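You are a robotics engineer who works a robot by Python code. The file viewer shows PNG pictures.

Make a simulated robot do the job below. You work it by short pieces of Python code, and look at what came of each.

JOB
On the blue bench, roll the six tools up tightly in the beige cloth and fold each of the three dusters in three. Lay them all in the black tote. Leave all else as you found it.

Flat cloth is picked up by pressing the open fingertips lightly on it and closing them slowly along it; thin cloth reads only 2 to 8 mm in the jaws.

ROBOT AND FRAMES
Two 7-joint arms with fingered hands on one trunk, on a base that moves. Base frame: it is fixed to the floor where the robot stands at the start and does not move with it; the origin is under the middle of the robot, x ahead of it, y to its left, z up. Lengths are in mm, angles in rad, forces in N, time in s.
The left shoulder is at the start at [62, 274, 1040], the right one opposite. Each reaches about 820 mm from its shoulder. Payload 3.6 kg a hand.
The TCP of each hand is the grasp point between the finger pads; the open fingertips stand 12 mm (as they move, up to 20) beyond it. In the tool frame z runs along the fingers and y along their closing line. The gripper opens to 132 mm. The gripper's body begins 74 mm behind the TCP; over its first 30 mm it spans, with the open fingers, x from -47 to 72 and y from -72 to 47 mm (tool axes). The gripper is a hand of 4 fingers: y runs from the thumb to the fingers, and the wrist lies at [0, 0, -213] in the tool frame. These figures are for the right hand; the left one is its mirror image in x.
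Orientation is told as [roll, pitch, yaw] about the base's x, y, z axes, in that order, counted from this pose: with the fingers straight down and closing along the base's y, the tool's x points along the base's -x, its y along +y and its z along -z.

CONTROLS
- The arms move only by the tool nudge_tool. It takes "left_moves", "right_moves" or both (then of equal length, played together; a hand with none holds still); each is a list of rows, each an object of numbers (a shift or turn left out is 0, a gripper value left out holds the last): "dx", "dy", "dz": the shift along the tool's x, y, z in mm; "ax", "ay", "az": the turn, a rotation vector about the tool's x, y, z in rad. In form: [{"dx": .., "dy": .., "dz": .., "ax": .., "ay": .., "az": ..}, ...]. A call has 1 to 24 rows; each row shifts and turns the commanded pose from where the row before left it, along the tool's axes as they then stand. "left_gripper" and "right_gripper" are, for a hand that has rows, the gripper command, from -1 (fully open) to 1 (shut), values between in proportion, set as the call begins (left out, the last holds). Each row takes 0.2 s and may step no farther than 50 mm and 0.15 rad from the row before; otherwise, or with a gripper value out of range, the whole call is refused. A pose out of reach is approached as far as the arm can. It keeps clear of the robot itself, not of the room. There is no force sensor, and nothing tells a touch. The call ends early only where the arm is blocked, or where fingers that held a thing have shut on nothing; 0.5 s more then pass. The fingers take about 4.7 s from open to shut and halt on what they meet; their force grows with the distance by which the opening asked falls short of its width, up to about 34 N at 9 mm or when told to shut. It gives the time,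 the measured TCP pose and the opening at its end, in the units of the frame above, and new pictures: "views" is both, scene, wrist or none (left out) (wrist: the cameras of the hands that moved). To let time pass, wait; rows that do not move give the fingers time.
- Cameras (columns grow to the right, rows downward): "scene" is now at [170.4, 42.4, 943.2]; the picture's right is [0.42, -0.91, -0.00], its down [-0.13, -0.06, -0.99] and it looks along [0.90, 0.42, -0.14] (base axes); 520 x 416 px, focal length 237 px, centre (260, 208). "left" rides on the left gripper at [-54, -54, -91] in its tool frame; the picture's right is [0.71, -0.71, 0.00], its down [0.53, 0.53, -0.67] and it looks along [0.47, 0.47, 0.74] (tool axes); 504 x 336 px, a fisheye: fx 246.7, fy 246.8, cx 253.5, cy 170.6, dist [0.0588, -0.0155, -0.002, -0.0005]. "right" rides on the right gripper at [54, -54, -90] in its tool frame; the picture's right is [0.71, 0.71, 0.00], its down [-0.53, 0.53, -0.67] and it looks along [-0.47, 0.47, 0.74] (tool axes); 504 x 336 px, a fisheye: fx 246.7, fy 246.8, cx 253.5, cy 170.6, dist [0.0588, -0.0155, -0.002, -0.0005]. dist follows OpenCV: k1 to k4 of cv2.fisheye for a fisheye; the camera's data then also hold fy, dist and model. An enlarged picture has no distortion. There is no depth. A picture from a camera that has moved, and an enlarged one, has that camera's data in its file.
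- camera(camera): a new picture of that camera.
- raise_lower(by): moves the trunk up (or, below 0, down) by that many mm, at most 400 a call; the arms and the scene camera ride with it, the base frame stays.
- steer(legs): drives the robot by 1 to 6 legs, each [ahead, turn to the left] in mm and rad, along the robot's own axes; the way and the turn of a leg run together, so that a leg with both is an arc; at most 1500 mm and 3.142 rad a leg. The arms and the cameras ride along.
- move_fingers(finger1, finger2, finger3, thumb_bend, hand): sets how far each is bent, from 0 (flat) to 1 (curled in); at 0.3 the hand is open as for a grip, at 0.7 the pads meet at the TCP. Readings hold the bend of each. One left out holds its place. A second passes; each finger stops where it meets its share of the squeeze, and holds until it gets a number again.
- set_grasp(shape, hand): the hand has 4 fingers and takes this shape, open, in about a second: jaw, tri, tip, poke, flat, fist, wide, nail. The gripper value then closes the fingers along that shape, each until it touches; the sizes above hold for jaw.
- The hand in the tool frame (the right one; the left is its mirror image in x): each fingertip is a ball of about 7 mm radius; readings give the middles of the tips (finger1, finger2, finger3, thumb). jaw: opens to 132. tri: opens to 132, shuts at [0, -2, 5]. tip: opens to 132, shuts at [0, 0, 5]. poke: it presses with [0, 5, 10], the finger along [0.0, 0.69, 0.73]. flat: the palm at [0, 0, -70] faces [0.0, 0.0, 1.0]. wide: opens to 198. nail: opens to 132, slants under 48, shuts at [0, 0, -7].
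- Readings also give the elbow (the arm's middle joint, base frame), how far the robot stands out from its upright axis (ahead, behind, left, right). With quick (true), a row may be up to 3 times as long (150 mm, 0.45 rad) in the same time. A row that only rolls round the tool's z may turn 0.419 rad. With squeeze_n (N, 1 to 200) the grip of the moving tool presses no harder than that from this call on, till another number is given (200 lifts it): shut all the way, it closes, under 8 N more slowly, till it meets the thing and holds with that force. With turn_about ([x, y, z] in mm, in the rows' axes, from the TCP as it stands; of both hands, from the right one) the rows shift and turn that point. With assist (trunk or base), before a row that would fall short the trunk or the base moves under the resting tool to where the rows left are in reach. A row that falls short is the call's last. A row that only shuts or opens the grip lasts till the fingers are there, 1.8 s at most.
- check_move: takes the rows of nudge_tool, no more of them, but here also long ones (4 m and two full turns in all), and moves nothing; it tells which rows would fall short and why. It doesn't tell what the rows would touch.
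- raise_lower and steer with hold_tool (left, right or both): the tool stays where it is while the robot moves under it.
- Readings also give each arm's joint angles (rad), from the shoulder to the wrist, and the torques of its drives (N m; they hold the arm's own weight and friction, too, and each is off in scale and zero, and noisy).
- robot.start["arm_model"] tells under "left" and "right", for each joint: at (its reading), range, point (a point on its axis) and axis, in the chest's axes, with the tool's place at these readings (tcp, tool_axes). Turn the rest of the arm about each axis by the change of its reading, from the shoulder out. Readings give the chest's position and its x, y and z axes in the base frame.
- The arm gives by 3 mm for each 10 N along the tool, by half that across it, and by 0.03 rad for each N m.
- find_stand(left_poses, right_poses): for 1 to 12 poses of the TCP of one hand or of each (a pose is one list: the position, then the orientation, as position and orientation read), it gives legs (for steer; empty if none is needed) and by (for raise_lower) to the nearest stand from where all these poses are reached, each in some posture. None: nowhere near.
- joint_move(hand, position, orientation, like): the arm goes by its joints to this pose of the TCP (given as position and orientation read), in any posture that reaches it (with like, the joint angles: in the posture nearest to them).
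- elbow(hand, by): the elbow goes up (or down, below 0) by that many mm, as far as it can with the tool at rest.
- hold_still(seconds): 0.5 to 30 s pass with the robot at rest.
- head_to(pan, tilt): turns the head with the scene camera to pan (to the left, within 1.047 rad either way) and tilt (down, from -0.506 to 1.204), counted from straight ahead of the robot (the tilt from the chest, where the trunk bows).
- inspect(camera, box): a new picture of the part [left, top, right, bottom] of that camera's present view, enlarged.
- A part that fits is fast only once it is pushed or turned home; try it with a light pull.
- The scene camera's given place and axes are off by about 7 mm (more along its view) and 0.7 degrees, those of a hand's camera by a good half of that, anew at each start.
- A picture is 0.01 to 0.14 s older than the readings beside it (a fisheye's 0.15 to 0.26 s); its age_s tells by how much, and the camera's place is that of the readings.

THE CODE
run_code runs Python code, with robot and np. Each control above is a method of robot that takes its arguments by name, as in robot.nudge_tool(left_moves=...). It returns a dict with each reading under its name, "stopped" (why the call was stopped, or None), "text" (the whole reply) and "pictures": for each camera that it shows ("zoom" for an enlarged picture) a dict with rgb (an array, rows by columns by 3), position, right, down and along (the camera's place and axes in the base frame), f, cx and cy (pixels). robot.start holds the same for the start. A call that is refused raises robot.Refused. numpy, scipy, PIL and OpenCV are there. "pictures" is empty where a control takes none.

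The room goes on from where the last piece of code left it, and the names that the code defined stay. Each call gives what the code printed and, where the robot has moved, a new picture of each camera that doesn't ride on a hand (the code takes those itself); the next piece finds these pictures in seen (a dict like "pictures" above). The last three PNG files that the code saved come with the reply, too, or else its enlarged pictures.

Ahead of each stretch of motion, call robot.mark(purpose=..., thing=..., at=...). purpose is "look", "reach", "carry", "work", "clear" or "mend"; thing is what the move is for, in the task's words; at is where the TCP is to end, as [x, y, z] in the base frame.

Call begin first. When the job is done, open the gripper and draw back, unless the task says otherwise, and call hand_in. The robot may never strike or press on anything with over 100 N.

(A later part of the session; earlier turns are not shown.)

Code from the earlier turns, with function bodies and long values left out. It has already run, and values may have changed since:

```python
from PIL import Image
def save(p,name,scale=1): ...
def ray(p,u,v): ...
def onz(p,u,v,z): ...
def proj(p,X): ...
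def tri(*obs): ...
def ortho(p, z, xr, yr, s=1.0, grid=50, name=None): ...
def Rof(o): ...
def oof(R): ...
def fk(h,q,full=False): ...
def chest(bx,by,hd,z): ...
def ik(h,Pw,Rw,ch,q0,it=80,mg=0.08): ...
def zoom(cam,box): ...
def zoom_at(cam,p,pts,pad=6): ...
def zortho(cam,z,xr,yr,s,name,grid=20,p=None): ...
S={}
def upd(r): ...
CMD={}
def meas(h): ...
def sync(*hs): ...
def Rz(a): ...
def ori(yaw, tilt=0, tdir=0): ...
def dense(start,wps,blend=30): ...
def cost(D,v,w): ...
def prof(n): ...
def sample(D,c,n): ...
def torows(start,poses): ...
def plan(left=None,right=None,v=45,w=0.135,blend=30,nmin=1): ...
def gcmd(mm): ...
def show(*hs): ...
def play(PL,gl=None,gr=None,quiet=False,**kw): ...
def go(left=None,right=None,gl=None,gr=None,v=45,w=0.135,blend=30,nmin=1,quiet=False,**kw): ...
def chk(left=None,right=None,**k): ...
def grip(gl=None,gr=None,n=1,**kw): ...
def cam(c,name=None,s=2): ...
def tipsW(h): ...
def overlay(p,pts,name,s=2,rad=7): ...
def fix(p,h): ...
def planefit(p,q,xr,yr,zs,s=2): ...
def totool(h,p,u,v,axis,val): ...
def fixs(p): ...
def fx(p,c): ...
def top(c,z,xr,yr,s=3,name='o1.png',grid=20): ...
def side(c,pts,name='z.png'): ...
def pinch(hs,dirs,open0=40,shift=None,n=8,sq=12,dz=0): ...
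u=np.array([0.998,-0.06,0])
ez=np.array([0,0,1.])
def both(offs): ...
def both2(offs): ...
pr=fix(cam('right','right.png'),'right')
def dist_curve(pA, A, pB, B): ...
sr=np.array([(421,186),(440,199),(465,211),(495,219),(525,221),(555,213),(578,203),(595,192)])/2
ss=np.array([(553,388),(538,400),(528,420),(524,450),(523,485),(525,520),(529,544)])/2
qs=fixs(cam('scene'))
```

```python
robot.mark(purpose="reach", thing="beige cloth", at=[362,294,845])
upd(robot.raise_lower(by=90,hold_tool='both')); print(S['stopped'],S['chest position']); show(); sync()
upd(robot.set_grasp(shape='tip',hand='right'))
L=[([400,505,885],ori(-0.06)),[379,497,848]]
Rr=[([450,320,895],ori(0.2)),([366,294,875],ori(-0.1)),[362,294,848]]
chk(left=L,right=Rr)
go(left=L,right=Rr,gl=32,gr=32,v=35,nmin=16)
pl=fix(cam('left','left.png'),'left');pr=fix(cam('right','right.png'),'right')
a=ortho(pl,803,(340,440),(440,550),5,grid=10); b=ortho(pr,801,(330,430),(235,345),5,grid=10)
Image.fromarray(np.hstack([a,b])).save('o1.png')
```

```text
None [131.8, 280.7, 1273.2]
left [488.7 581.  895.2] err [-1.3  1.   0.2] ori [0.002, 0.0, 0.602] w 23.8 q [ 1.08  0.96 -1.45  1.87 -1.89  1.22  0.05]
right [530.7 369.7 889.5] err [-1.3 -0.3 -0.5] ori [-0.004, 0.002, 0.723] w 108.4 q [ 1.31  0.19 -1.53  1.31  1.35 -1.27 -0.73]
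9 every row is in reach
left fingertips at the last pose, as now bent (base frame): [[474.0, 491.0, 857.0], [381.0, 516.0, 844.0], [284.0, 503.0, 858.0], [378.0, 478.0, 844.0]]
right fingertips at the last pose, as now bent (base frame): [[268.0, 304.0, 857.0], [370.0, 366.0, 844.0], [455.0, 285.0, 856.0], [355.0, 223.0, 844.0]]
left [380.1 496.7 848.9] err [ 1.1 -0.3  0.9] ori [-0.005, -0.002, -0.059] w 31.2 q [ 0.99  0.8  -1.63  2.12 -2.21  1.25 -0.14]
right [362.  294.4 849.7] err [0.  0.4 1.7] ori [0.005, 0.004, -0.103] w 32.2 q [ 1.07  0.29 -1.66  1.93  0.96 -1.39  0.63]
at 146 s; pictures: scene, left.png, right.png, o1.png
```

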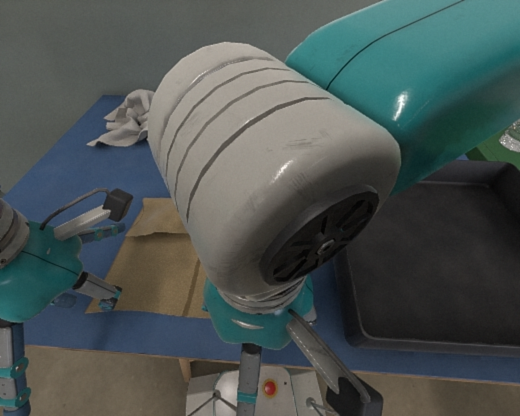

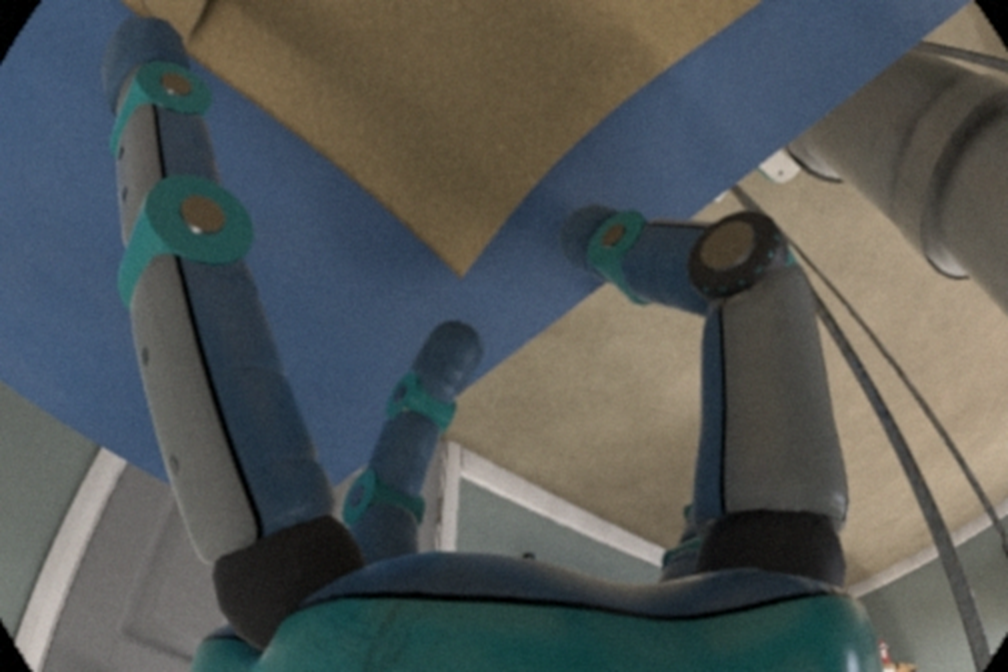

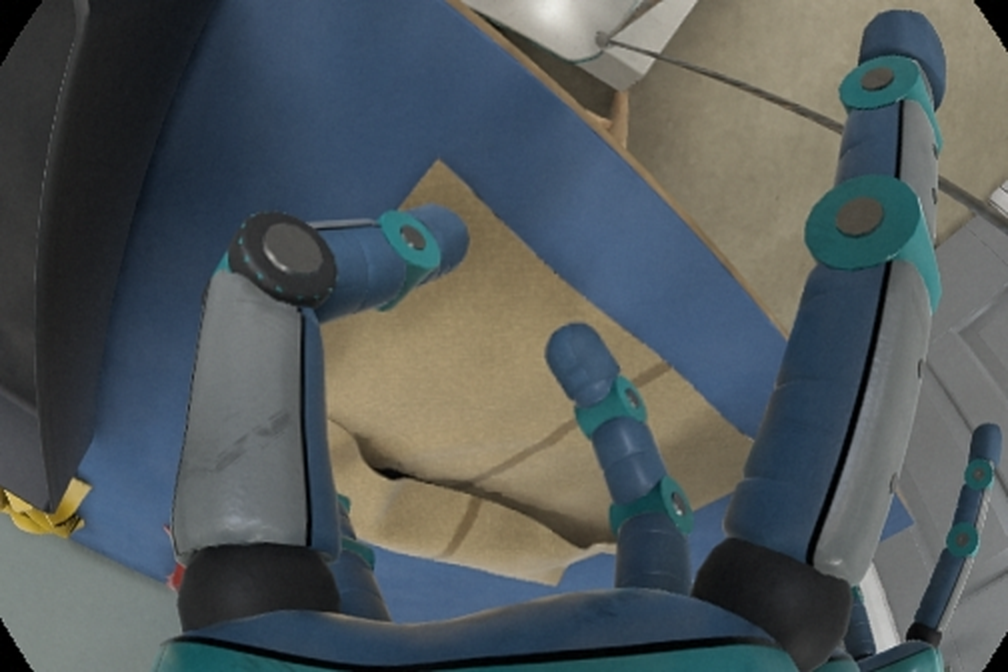

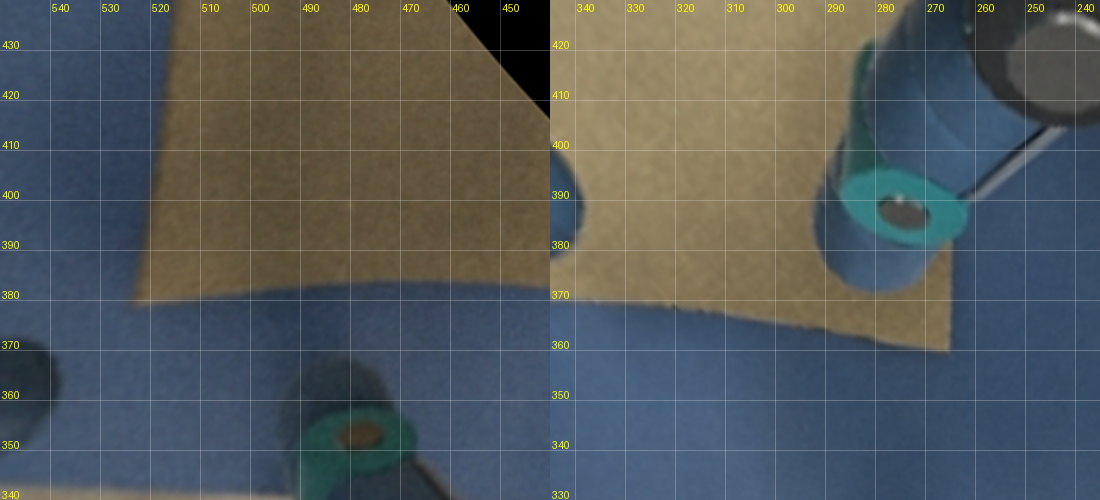

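```python
yl,yr=0.06,-0.15
dl=np.array([-np.sin(yl),np.cos(yl),0]); dr=np.array([-np.sin(yr),np.cos(yr),0])
cl=np.array([388,493,813.5]); cr=np.array([371.5,294,810.5])
go(left=[(cl+[0,0,14],ori(yl)),cl],right=[(cr+[0,0,14],ori(yr)),cr],v=12,blend=5)
print(S['left_fingertips'],S['right_fingertips'])
cam('left','left.png');cam('right','right.png')
```

```text
left [388.7 492.4 815.2] err [ 0.7 -0.6  1.7] ori [-0.003, 0.0, 0.058] w 31.2 q [ 0.93  0.74 -1.63  2.   -2.25  1.22 -0.08]
right [371.8 294.8 812.1] err [0.3 0.8 1.6] ori [0.003, 0.004, -0.149] w 32.2 q [ 1.01  0.28 -1.69  1.81  0.92 -1.32  0.6 ]
[[-95.3, 0.1, -7.9], [0.2, 23.1, 5.8], [95.7, 0.9, -8.9], [0.0, -23.2, 5.1]] [[94.9, 0.2, -8.1], [-0.5, 22.1, 4.8], [-93.2, 0.6, -7.0], [0.3, -23.1, 4.8]]
at 148 s; pictures: scene, left.png, right.png
```

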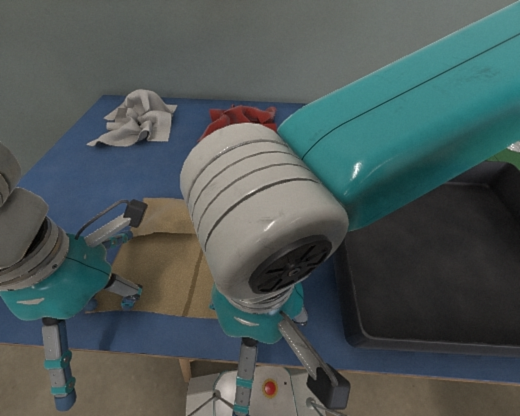

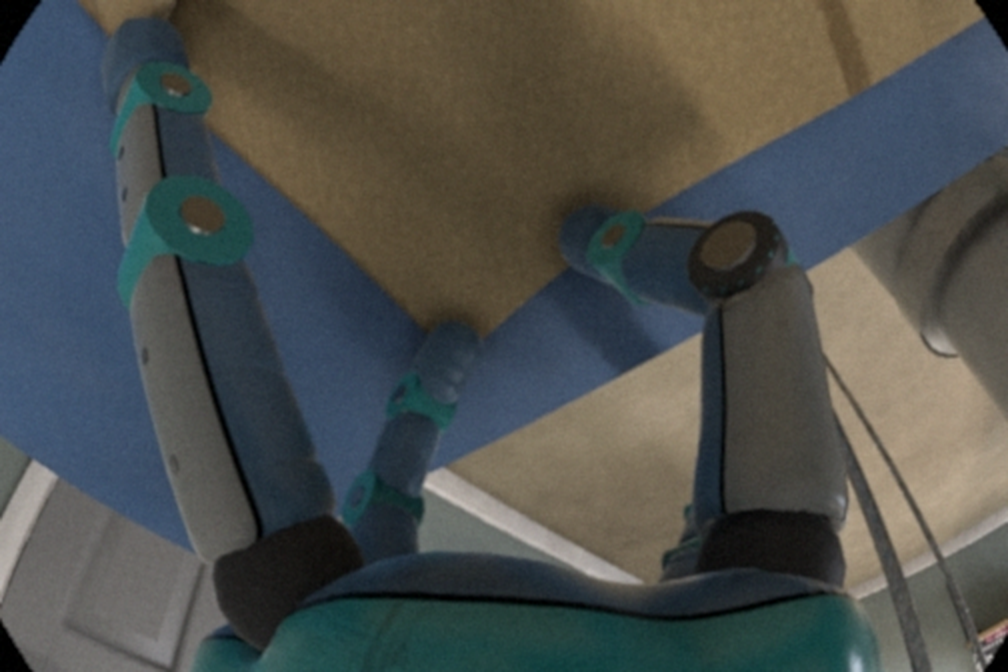

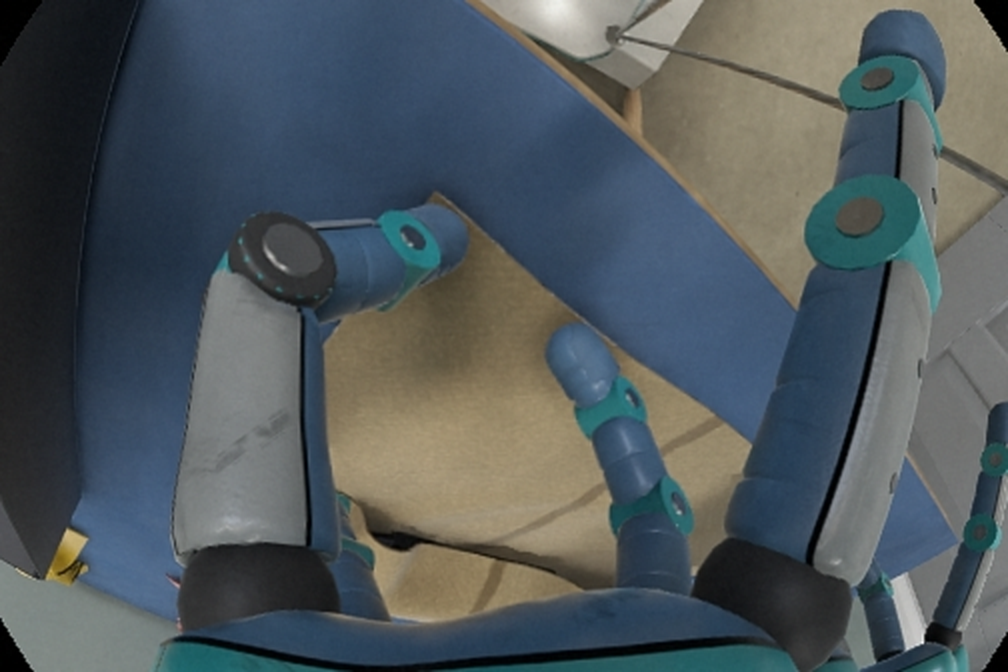

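```python
robot.mark(purpose="work", thing="beige cloth", at=[388,479,813])
cl[2]=812.3; cr[2]=807.5; cr[0]+=1
go(left=[cl],right=[cr])
if S['right_position'][2]-cr[2]<2.4:
    cr[2]-=1.8; go(right=[cr])
pinch(['left','right'],dict(left=-dl,right=dr),open0=32,n=7)
print(S['left_fingertips'],S['right_fingertips'])
L0=CMD['left'][0].copy(); L0[2]=814; R0_=CMD['right'][0].copy(); R0_[2]=810
go(**both([(1,14),(9,42),(26,70)]),v=18,blend=15)
cam('left','left.png');cam('right','right.png')
```

```text
left [389.1 492.7 814.7] err [ 1.1 -0.3  2.4] ori [-0.003, 0.0, 0.058] w 31.6 q [ 0.93  0.74 -1.63  2.   -2.25  1.22 -0.08]
right [372.4 295.  809.7] err [-0.1  1.   2.2] ori [0.003, 0.004, -0.149] w 32.4 q [ 1.01  0.27 -1.69  1.8   0.91 -1.32  0.6 ]
right [372.6 294.7 809.4] err [0.1 0.7 3.7] ori [0.005, 0.004, -0.149] w 32.6 q [ 1.    0.28 -1.69  1.8   0.91 -1.32  0.59]
left [389.1 478.9 814.4] err [ 0.3 -0.1  2.1] ori [-0.004, 0.0, 0.059] w 0.4 q [ 0.93  0.7  -1.62  1.98 -2.25  1.24 -0.06]
right [374.6 308.5 810.7] err [0.  0.7 5. ] ori [0.005, 0.002, -0.149] w 0.0 q [ 1.01  0.24 -1.67  1.76  0.93 -1.32  0.58]
[[-86.9, 0.5, -1.8], [0.2, 8.2, 4.6], [90.6, 0.0, -5.2], [0.6, -4.7, 4.7]] [[92.3, -0.8, -5.5], [-0.1, 8.2, 6.2], [-90.7, -0.6, -5.2], [-0.2, -5.4, 7.0]]
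left [415.9 477.3 885.3] err [ 1.1 -0.2  1.3] ori [-0.007, 0.0, 0.058] w 0.4 q [ 1.08  0.76 -1.54  2.08 -2.06  1.31 -0.07]
right [400.4 306.3 881.6] err [-0.1  0.   1.6] ori [0.003, 0.004, -0.151] w 0.0 q [ 1.12  0.32 -1.55  1.9   1.07 -1.43  0.57]
at 153 s; pictures: scene, left.png, right.png
```

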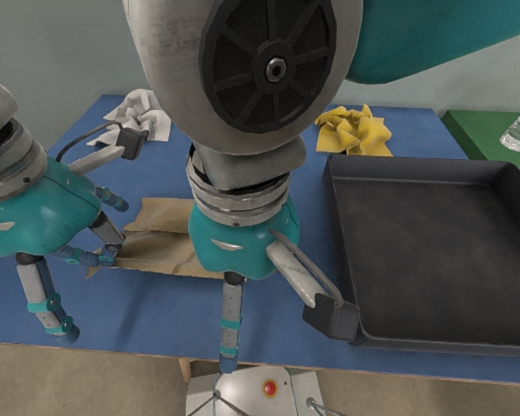

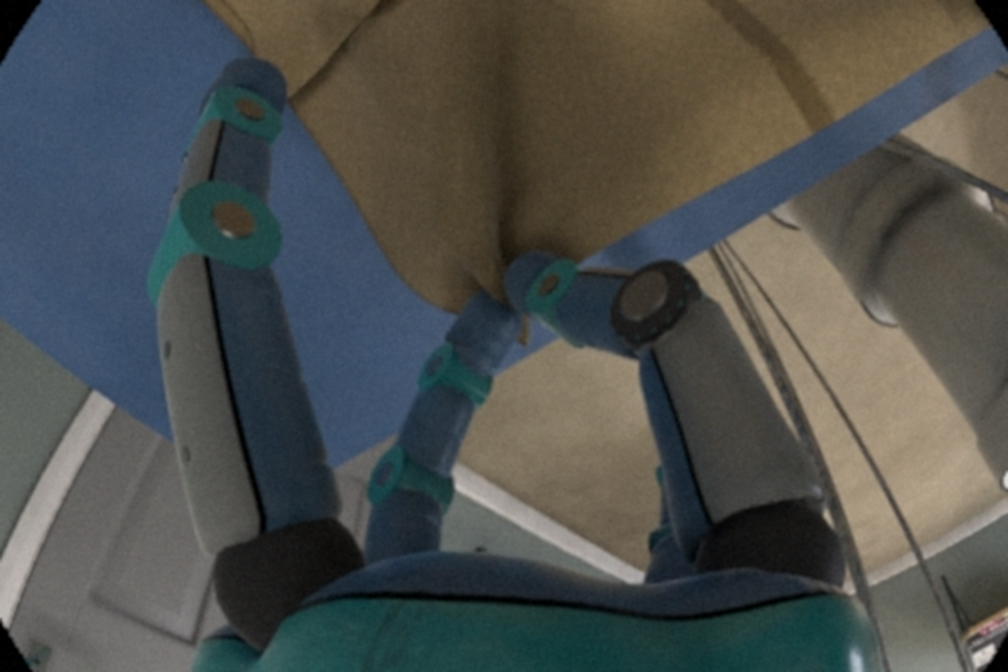

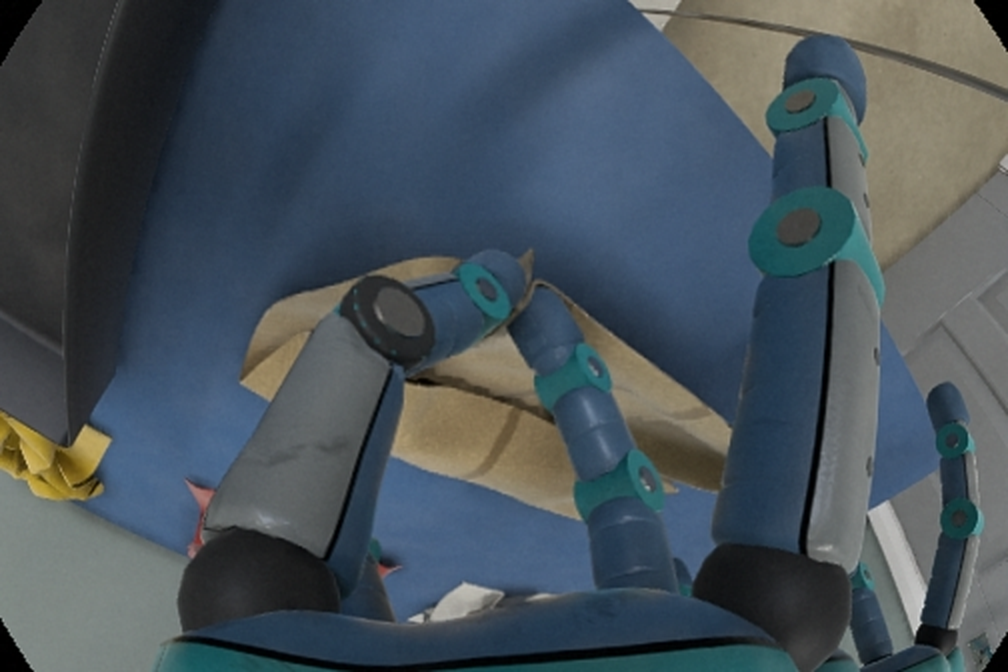

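```python
def both3(offs):
    return dict(left=[(L0+u*a+ez*b,ori(y1,t,-0.06)) for a,b,t,y1,y2 in offs],right=[(R0_+u*a+ez*b,ori(y2,t,-0.06)) for a,b,t,y1,y2 in offs])
go(**both3([(66,107,0,0.04,-0.13),(122,123,-0.08,0.02,-0.1),(170,114,-0.18,0,-0.08),(198,90,-0.25,0,-0.08)]),v=25,blend=25)
cam('left','left.png');cam('right','right.png')
qs=side('scene',[[470,530,800],[620,230,900],[620,520,900]],'z.png')
```

```text
left [587.4 466.6 904.6] err [ 1.  -0.5  0.6] ori [0.016, 0.246, 0.0] w 0.4 q [ 1.26  0.38 -1.42  1.04 -1.56  1.47 -0.85]
right [571.8 294.9 900.8] err [-0.4 -1.1  0.8] ori [-0.005, 0.248, -0.084] w 0.0 q [ 1.2   0.36 -1.34  1.21  1.53 -1.42 -0.29]
at 156 s; pictures: scene, left.png, right.png, z.png
```

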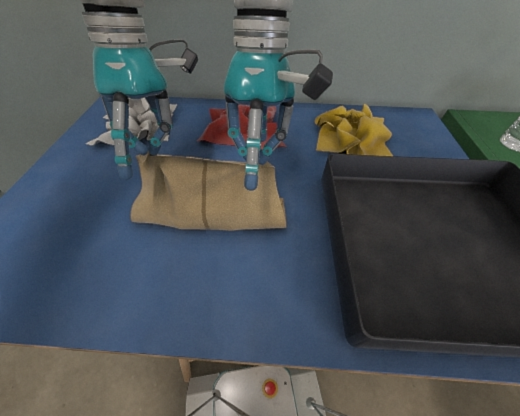

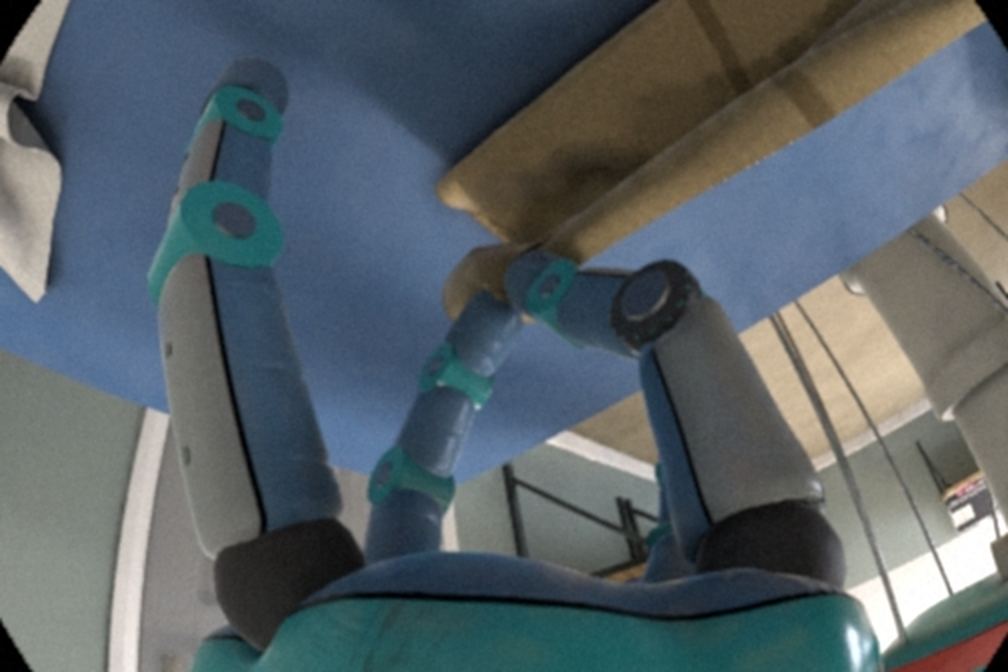

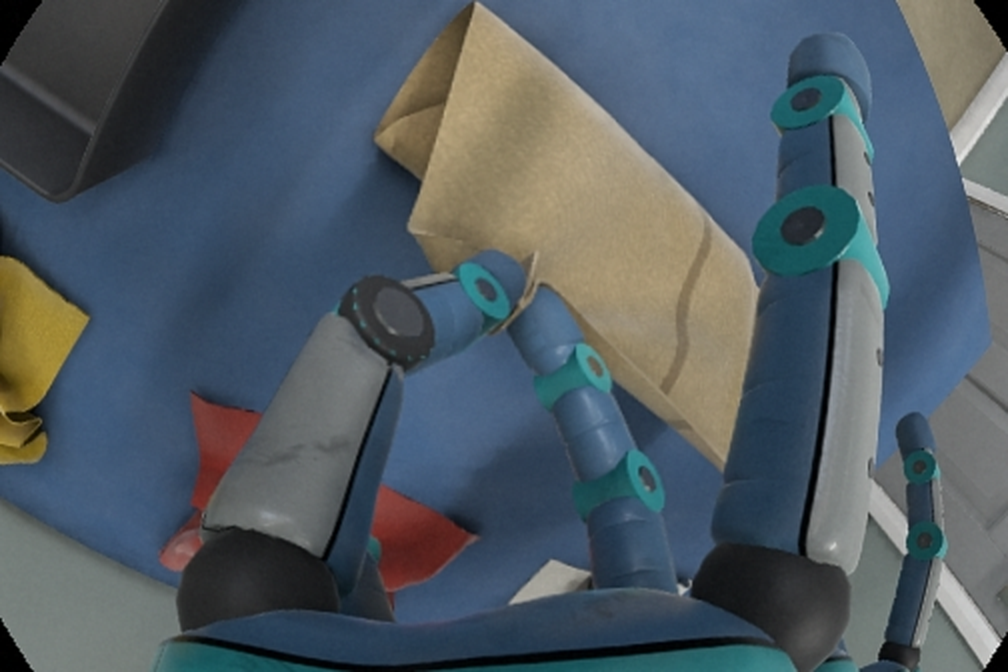

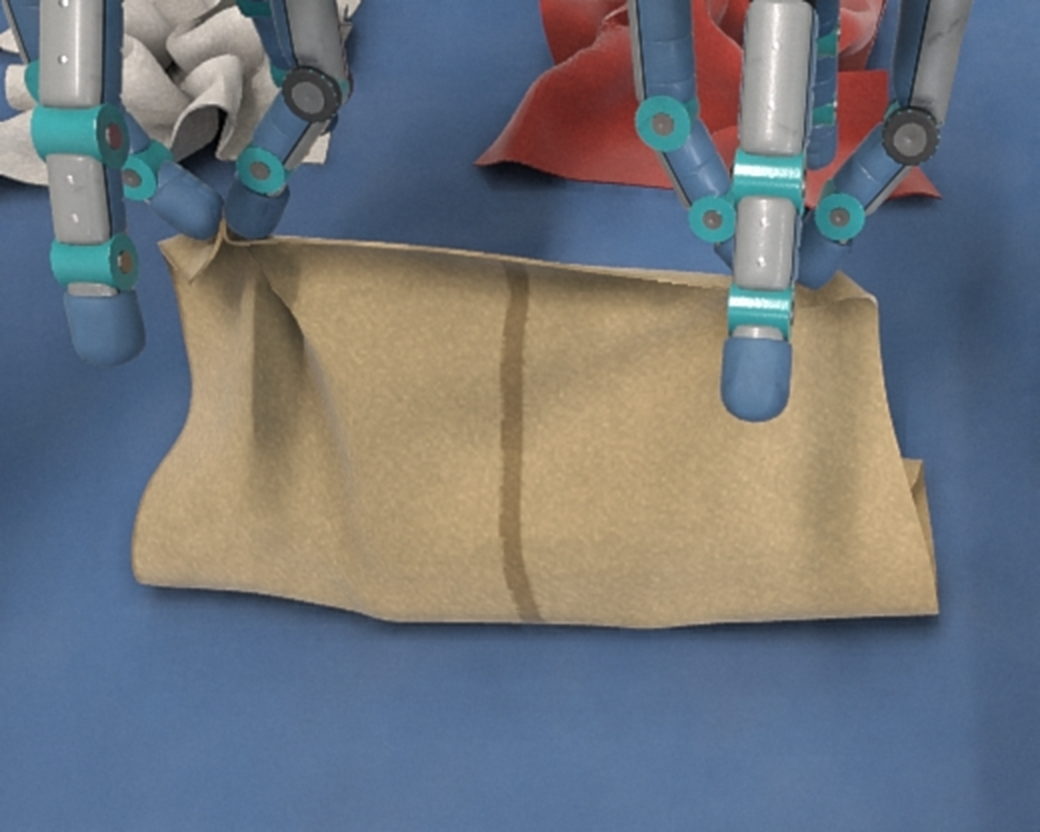

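```python
ps=cam('scene'); print(ps['position'])
qs=zoom('scene',[90,90,400,338])
for hz in (0,-3,-6):
    q=dict(qs); q['position']=qs['position']+[0,0,hz]; 
    a=ortho(q,802,(600,800),(100,500),2.5,grid=20)
a.save('o2.png')
HZ=-3
top('scene',812,(470,640),(220,540),3.2,'o1.png',grid=10)
go(**both3([(216,62,-0.25,0,-0.08),(224,40,-0.25,0,-0.08)]),v=12,blend=15)
cam('right','right.png')
top('scene',812,(470,640),(220,540),3.2,'o3.png',grid=10)
```

```text
[ 285.5  293.2 1136.3]
left [613.2 464.7 855.1] err [ 0.8 -0.9  1.1] ori [0.014, 0.246, 0.0] w 0.4 q [ 1.23  0.16 -1.43  0.58 -1.57  1.42 -1.09]
right [598.4 293.6 850.7] err [ 0.3 -0.8  0.7] ori [-0.004, 0.25, -0.082] w 0.0 q [ 1.16  0.23 -1.35  0.9   1.51 -1.37 -0.49]
at 160 s; pictures: scene, o1.png, right.png, o3.png
```

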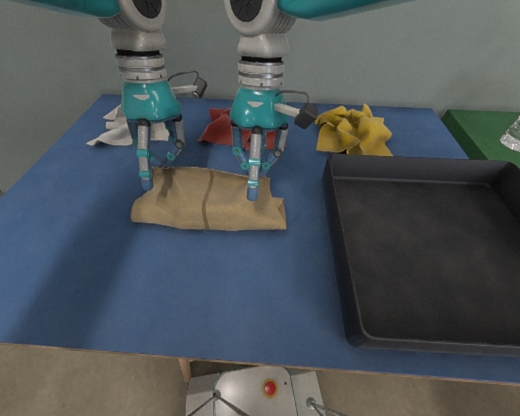

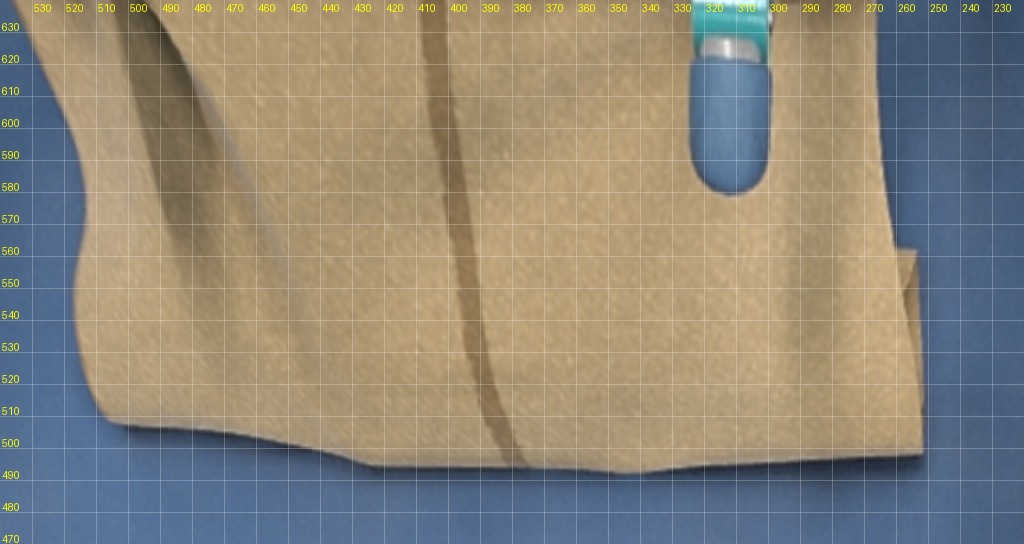

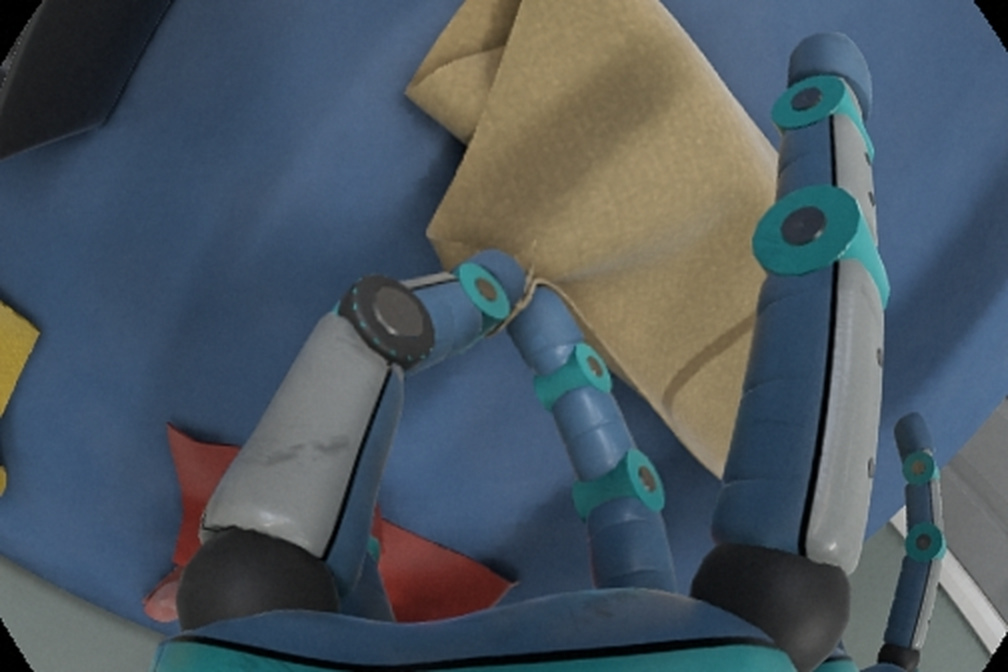

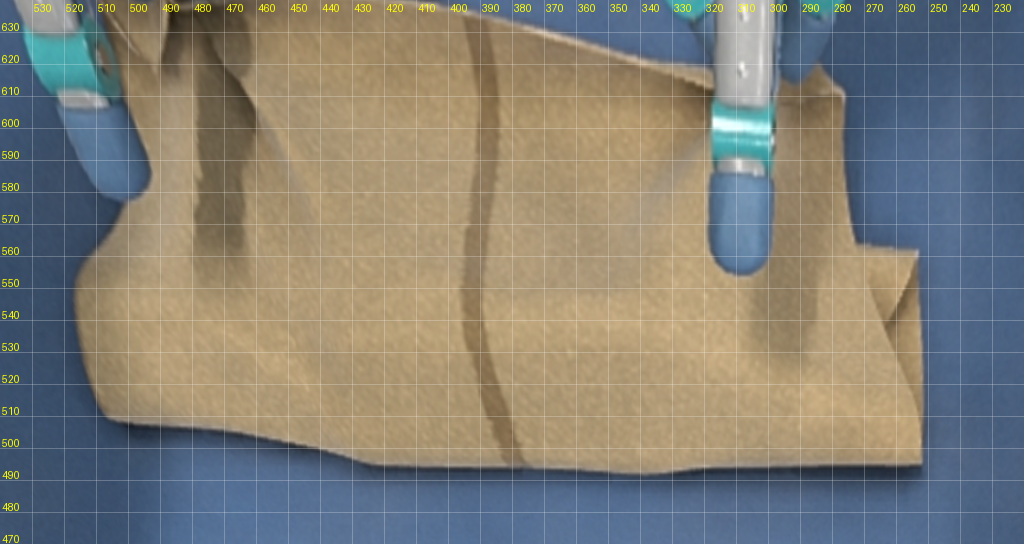

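```python
go(left=[(L0+u*236+ez*33,ori(0,-0.2,-0.06))],right=[(R0_+u*239+ez*35,ori(-0.08,-0.2,-0.06))],v=5)
cam('right','right.png');cam('left','left.png')
top('scene',812,(470,640),(220,540),3.2,'o3.png',grid=10)
```

```text
left [625.7 463.5 848.1] err [ 1.3 -1.4  1.1] ori [0.012, 0.199, 0.002] w 0.4 q [ 1.23  0.11 -1.43  0.49 -1.58  1.37 -1.13]
right [613.2 292.5 845.5] err [ 0.1 -1.   0.5] ori [0.0, 0.201, -0.08] w 0.0 q [ 1.16  0.22 -1.36  0.85  1.48 -1.34 -0.51]
at 162 s; pictures: scene, right.png, left.png, o3.png
```

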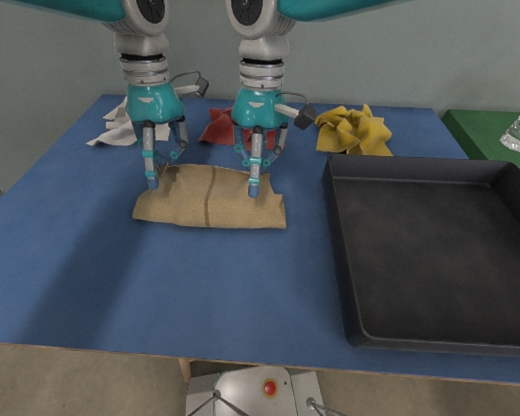

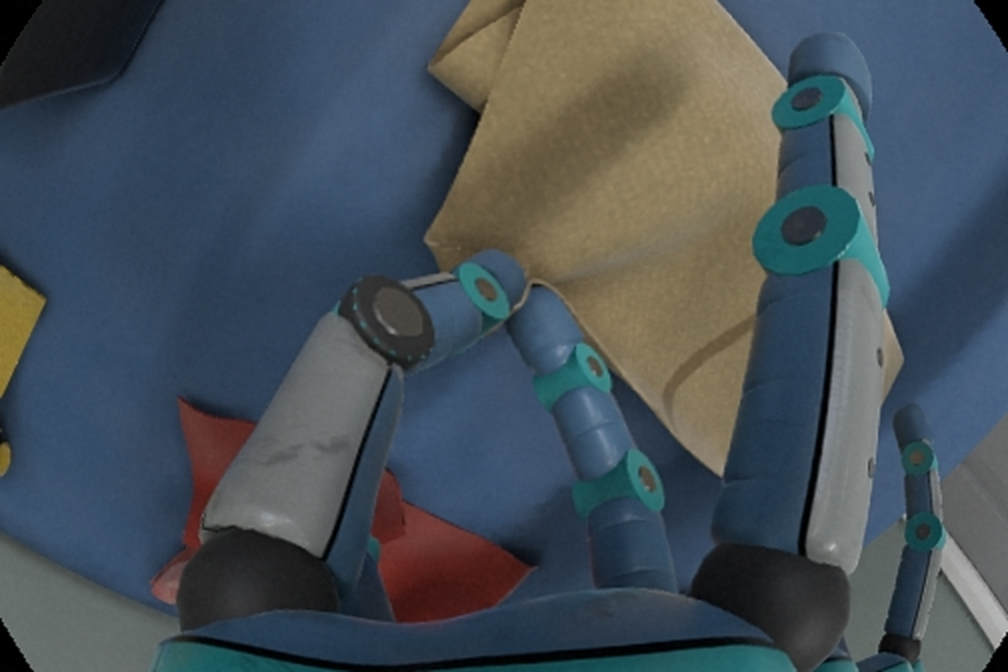

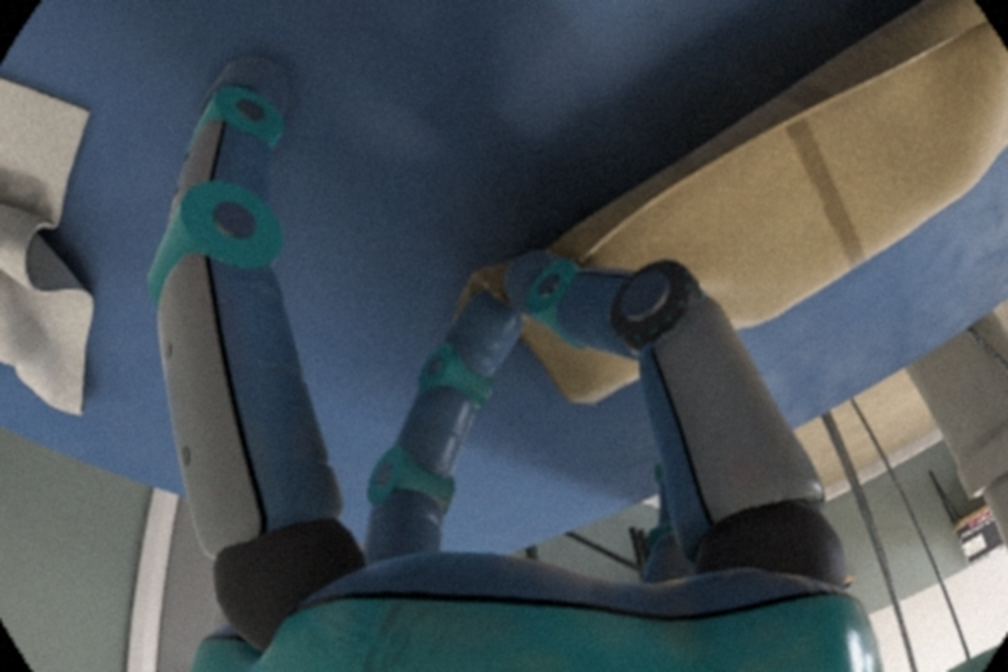

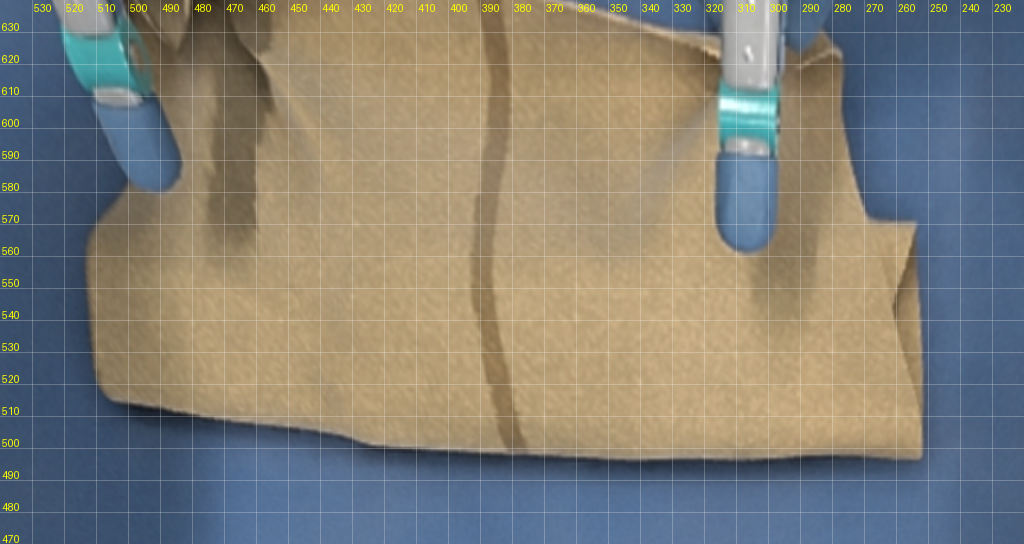

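```python
go(left=[(L0+u*228+ez*20,ori(0,-0.2,-0.06))],right=[(R0_+u*231+ez*22,ori(-0.08,-0.2,-0.06))],v=7)
robot.mark(purpose="clear", thing="beige cloth", at=[620,250,890])
grip(gl=26,gr=26)
cam('right','right0.png');cam('left','left0.png')
PL_,PR_=CMD['left'][0],CMD['right'][0]
L=[PL_+[12,4,4],([610,520,895],ori(0.2,-0.1,0)),([540,580,905],ori(0.6))]
Rr=[PR_+[14,-4,4],([600,270,895],ori(0.2,-0.1,0)),([555,265,905],ori(0.72))]
go(left=L,right=Rr,v=30,blend=12)
cam('right','right.png')
qs=side('scene',[[480,530,800],[630,230,850],[630,520,850]],'z.png')
top('scene',812,(470,640),(220,540),3.2,'o3.png',grid=10)
```

```text
left [617.5 464.6 834.8] err [ 1.1 -0.7  0.8] ori [0.014, 0.199, 0.003] w 0.4 q [ 1.2   0.12 -1.44  0.52 -1.6   1.35 -1.11]
right [605.3 293.3 832.9] err [ 0.2 -0.7  0.9] ori [0.0, 0.202, -0.08] w 0.0 q [ 1.15  0.21 -1.39  0.85  1.49 -1.3  -0.51]
left [617.5 464.6 834.9] err [ 1.1 -0.7  0.9] ori [0.014, 0.199, 0.003] w 25.6 q [ 1.2   0.12 -1.44  0.52 -1.59  1.35 -1.11]
right [605.4 293.3 832.6] err [ 0.3 -0.7  0.6] ori [0.0, 0.201, -0.08] w 26.4 q [ 1.15  0.21 -1.39  0.85  1.49 -1.3  -0.51]
left [540.7 579.4 905.9] err [ 0.7 -0.6  0.9] ori [-0.004, 0.005, 0.602] w 25.8 q [ 1.14  0.88 -1.44  1.66 -1.78  1.23 -0.08]
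right [555.2 264.6 906.1] err [ 0.2 -0.4  1.1] ori [0.0, 0.0, 0.719] w 26.4 q [ 1.24  0.52 -1.49  1.62  1.31 -1.3  -0.76]
at 166 s; pictures: scene, right.png, z.png, o3.png
```

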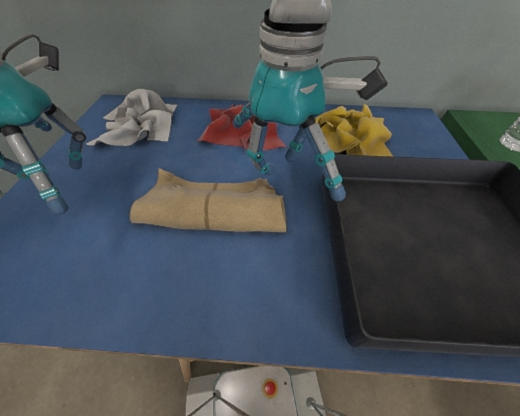

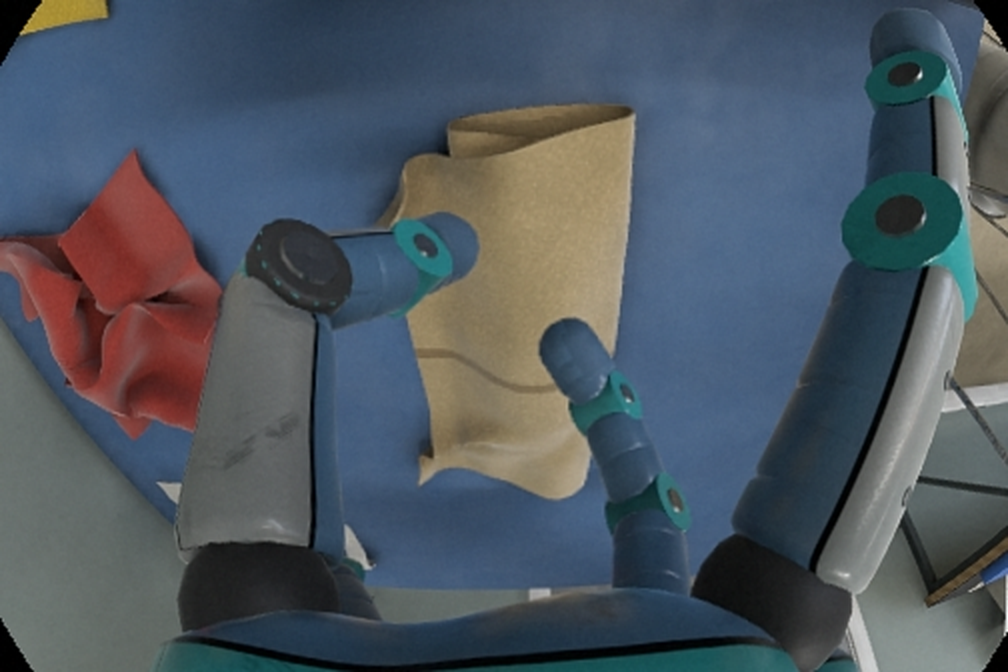

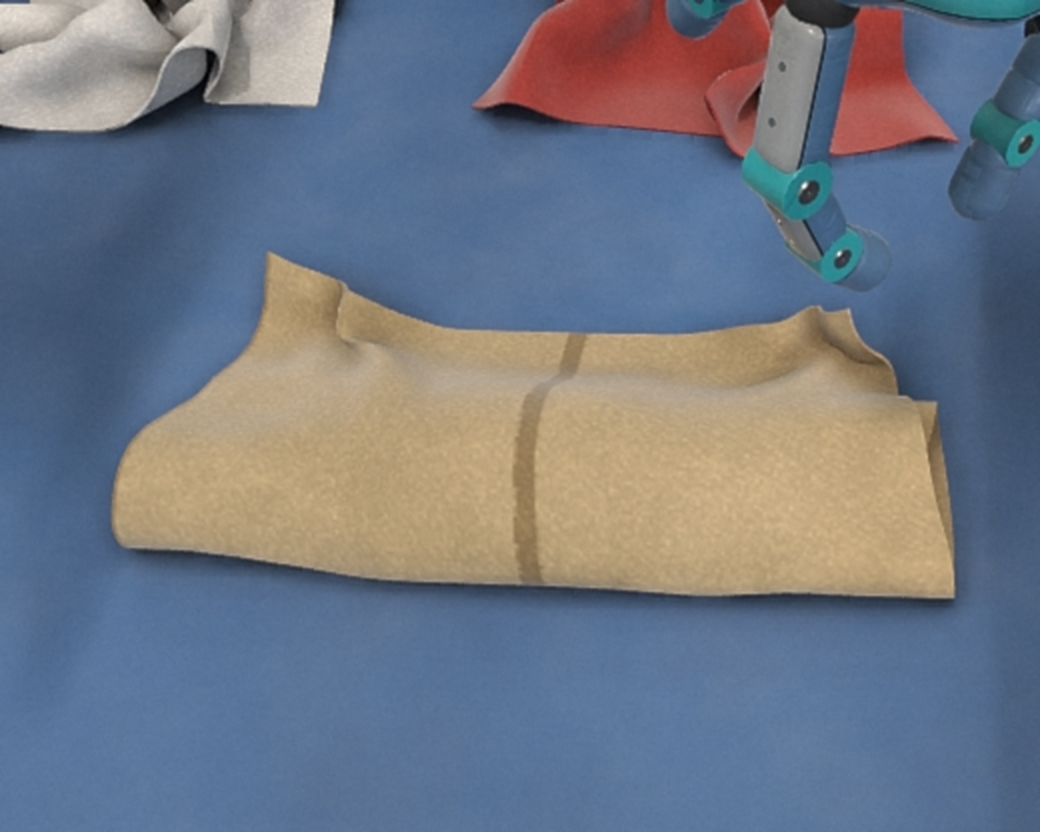

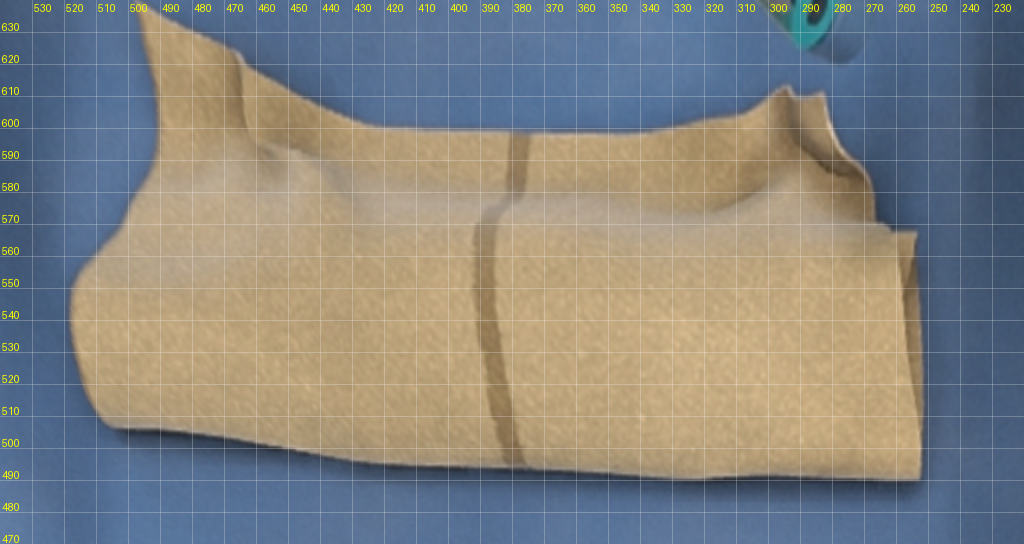

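```python
robot.mark(purpose="reach", thing="beige cloth with the tools", at=[536,372,817])
upd(robot.set_grasp(shape='jaw',hand='right'))
go(right=[[538,372,890],[538,372,862]],v=35,blend=20)
pr=fix(cam('right','right.png'),'right')
ortho(pr,810,(470,630),(290,520),4.5,grid=10,name='o1.png')
```

```text
right [537.8 371.2 863.8] err [-0.2 -0.8  1.8] ori [-0.002, -0.002, 0.721] w 132.0 q [ 1.23  0.14 -1.5   1.21  1.28 -1.27 -0.79]
at 169 s; pictures: scene, right.png, o1.png
```

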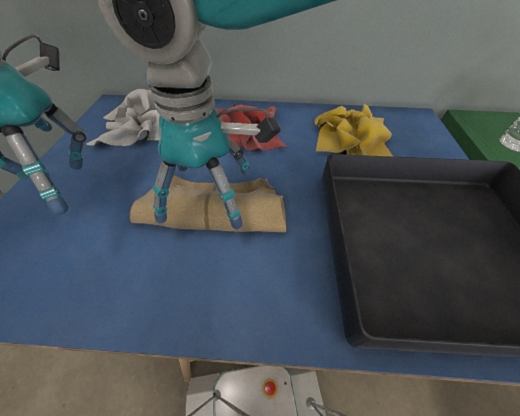

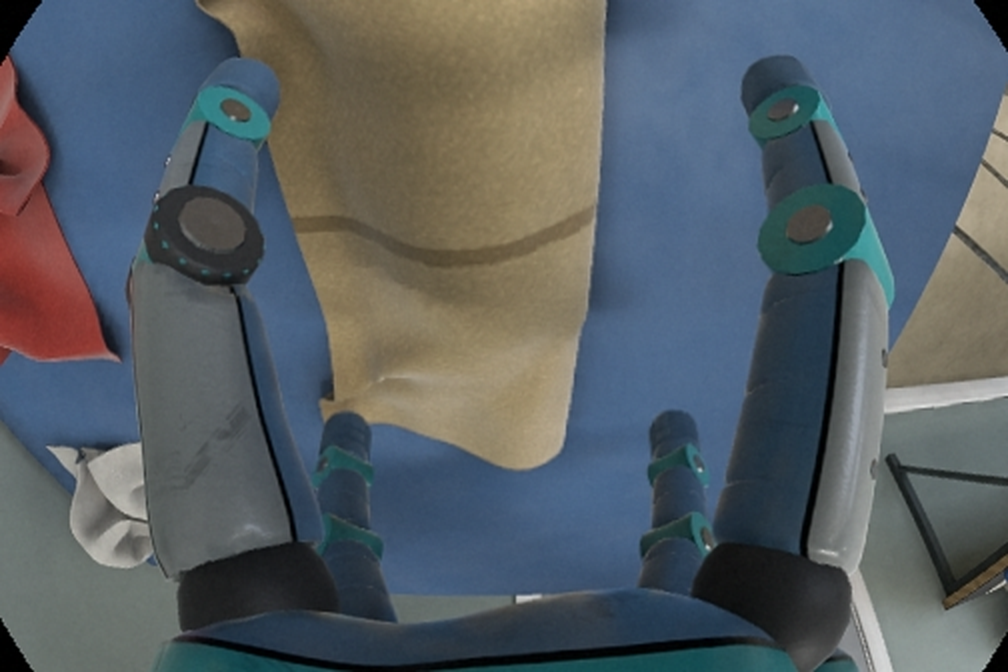

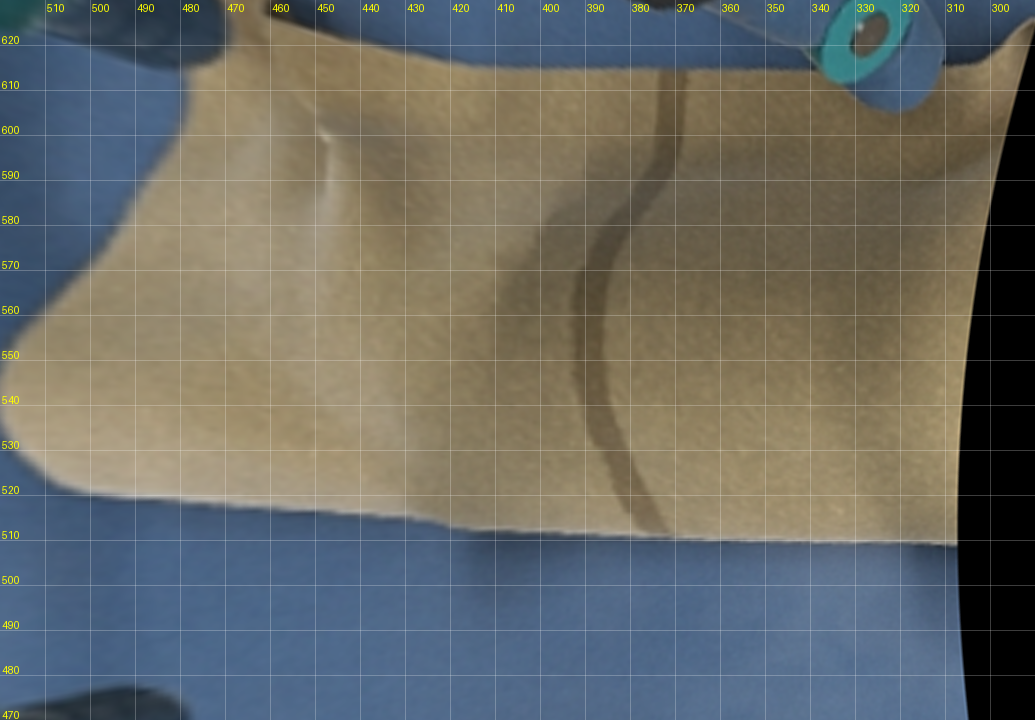

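```python
robot.mark(purpose="work", thing="beige cloth with the tools", at=[547,372,817])
go(right=[[547,372,845],[547,372,816]],v=16,blend=10)
grip(gr=0,n=14,squeeze_n=4)
print(S['right_fingertips'])
pr=fix(cam('right','right.png'),'right')
qs=side('scene',[[480,530,800],[630,230,850],[630,520,850]],'z.png')
```

```text
right [547.  371.3 817.5] err [ 0.  -0.7  1.5] ori [0.003, -0.002, 0.718] w 132.0 q [ 1.16  0.07 -1.52  1.01  1.25 -1.2  -0.9 ]
right [547.9 372.8 824.2] err [0.9 0.8 8.2] ori [0.0, -0.007, 0.717] w 55.2 q [ 1.18  0.07 -1.51  1.03  1.25 -1.2  -0.89]
[[36.9, -1.0, 4.1], [0.6, 36.5, 5.2], [-30.9, 0.3, 4.7], [-0.3, -31.6, 5.3]]
at 177 s; pictures: scene, right.png, z.png
```

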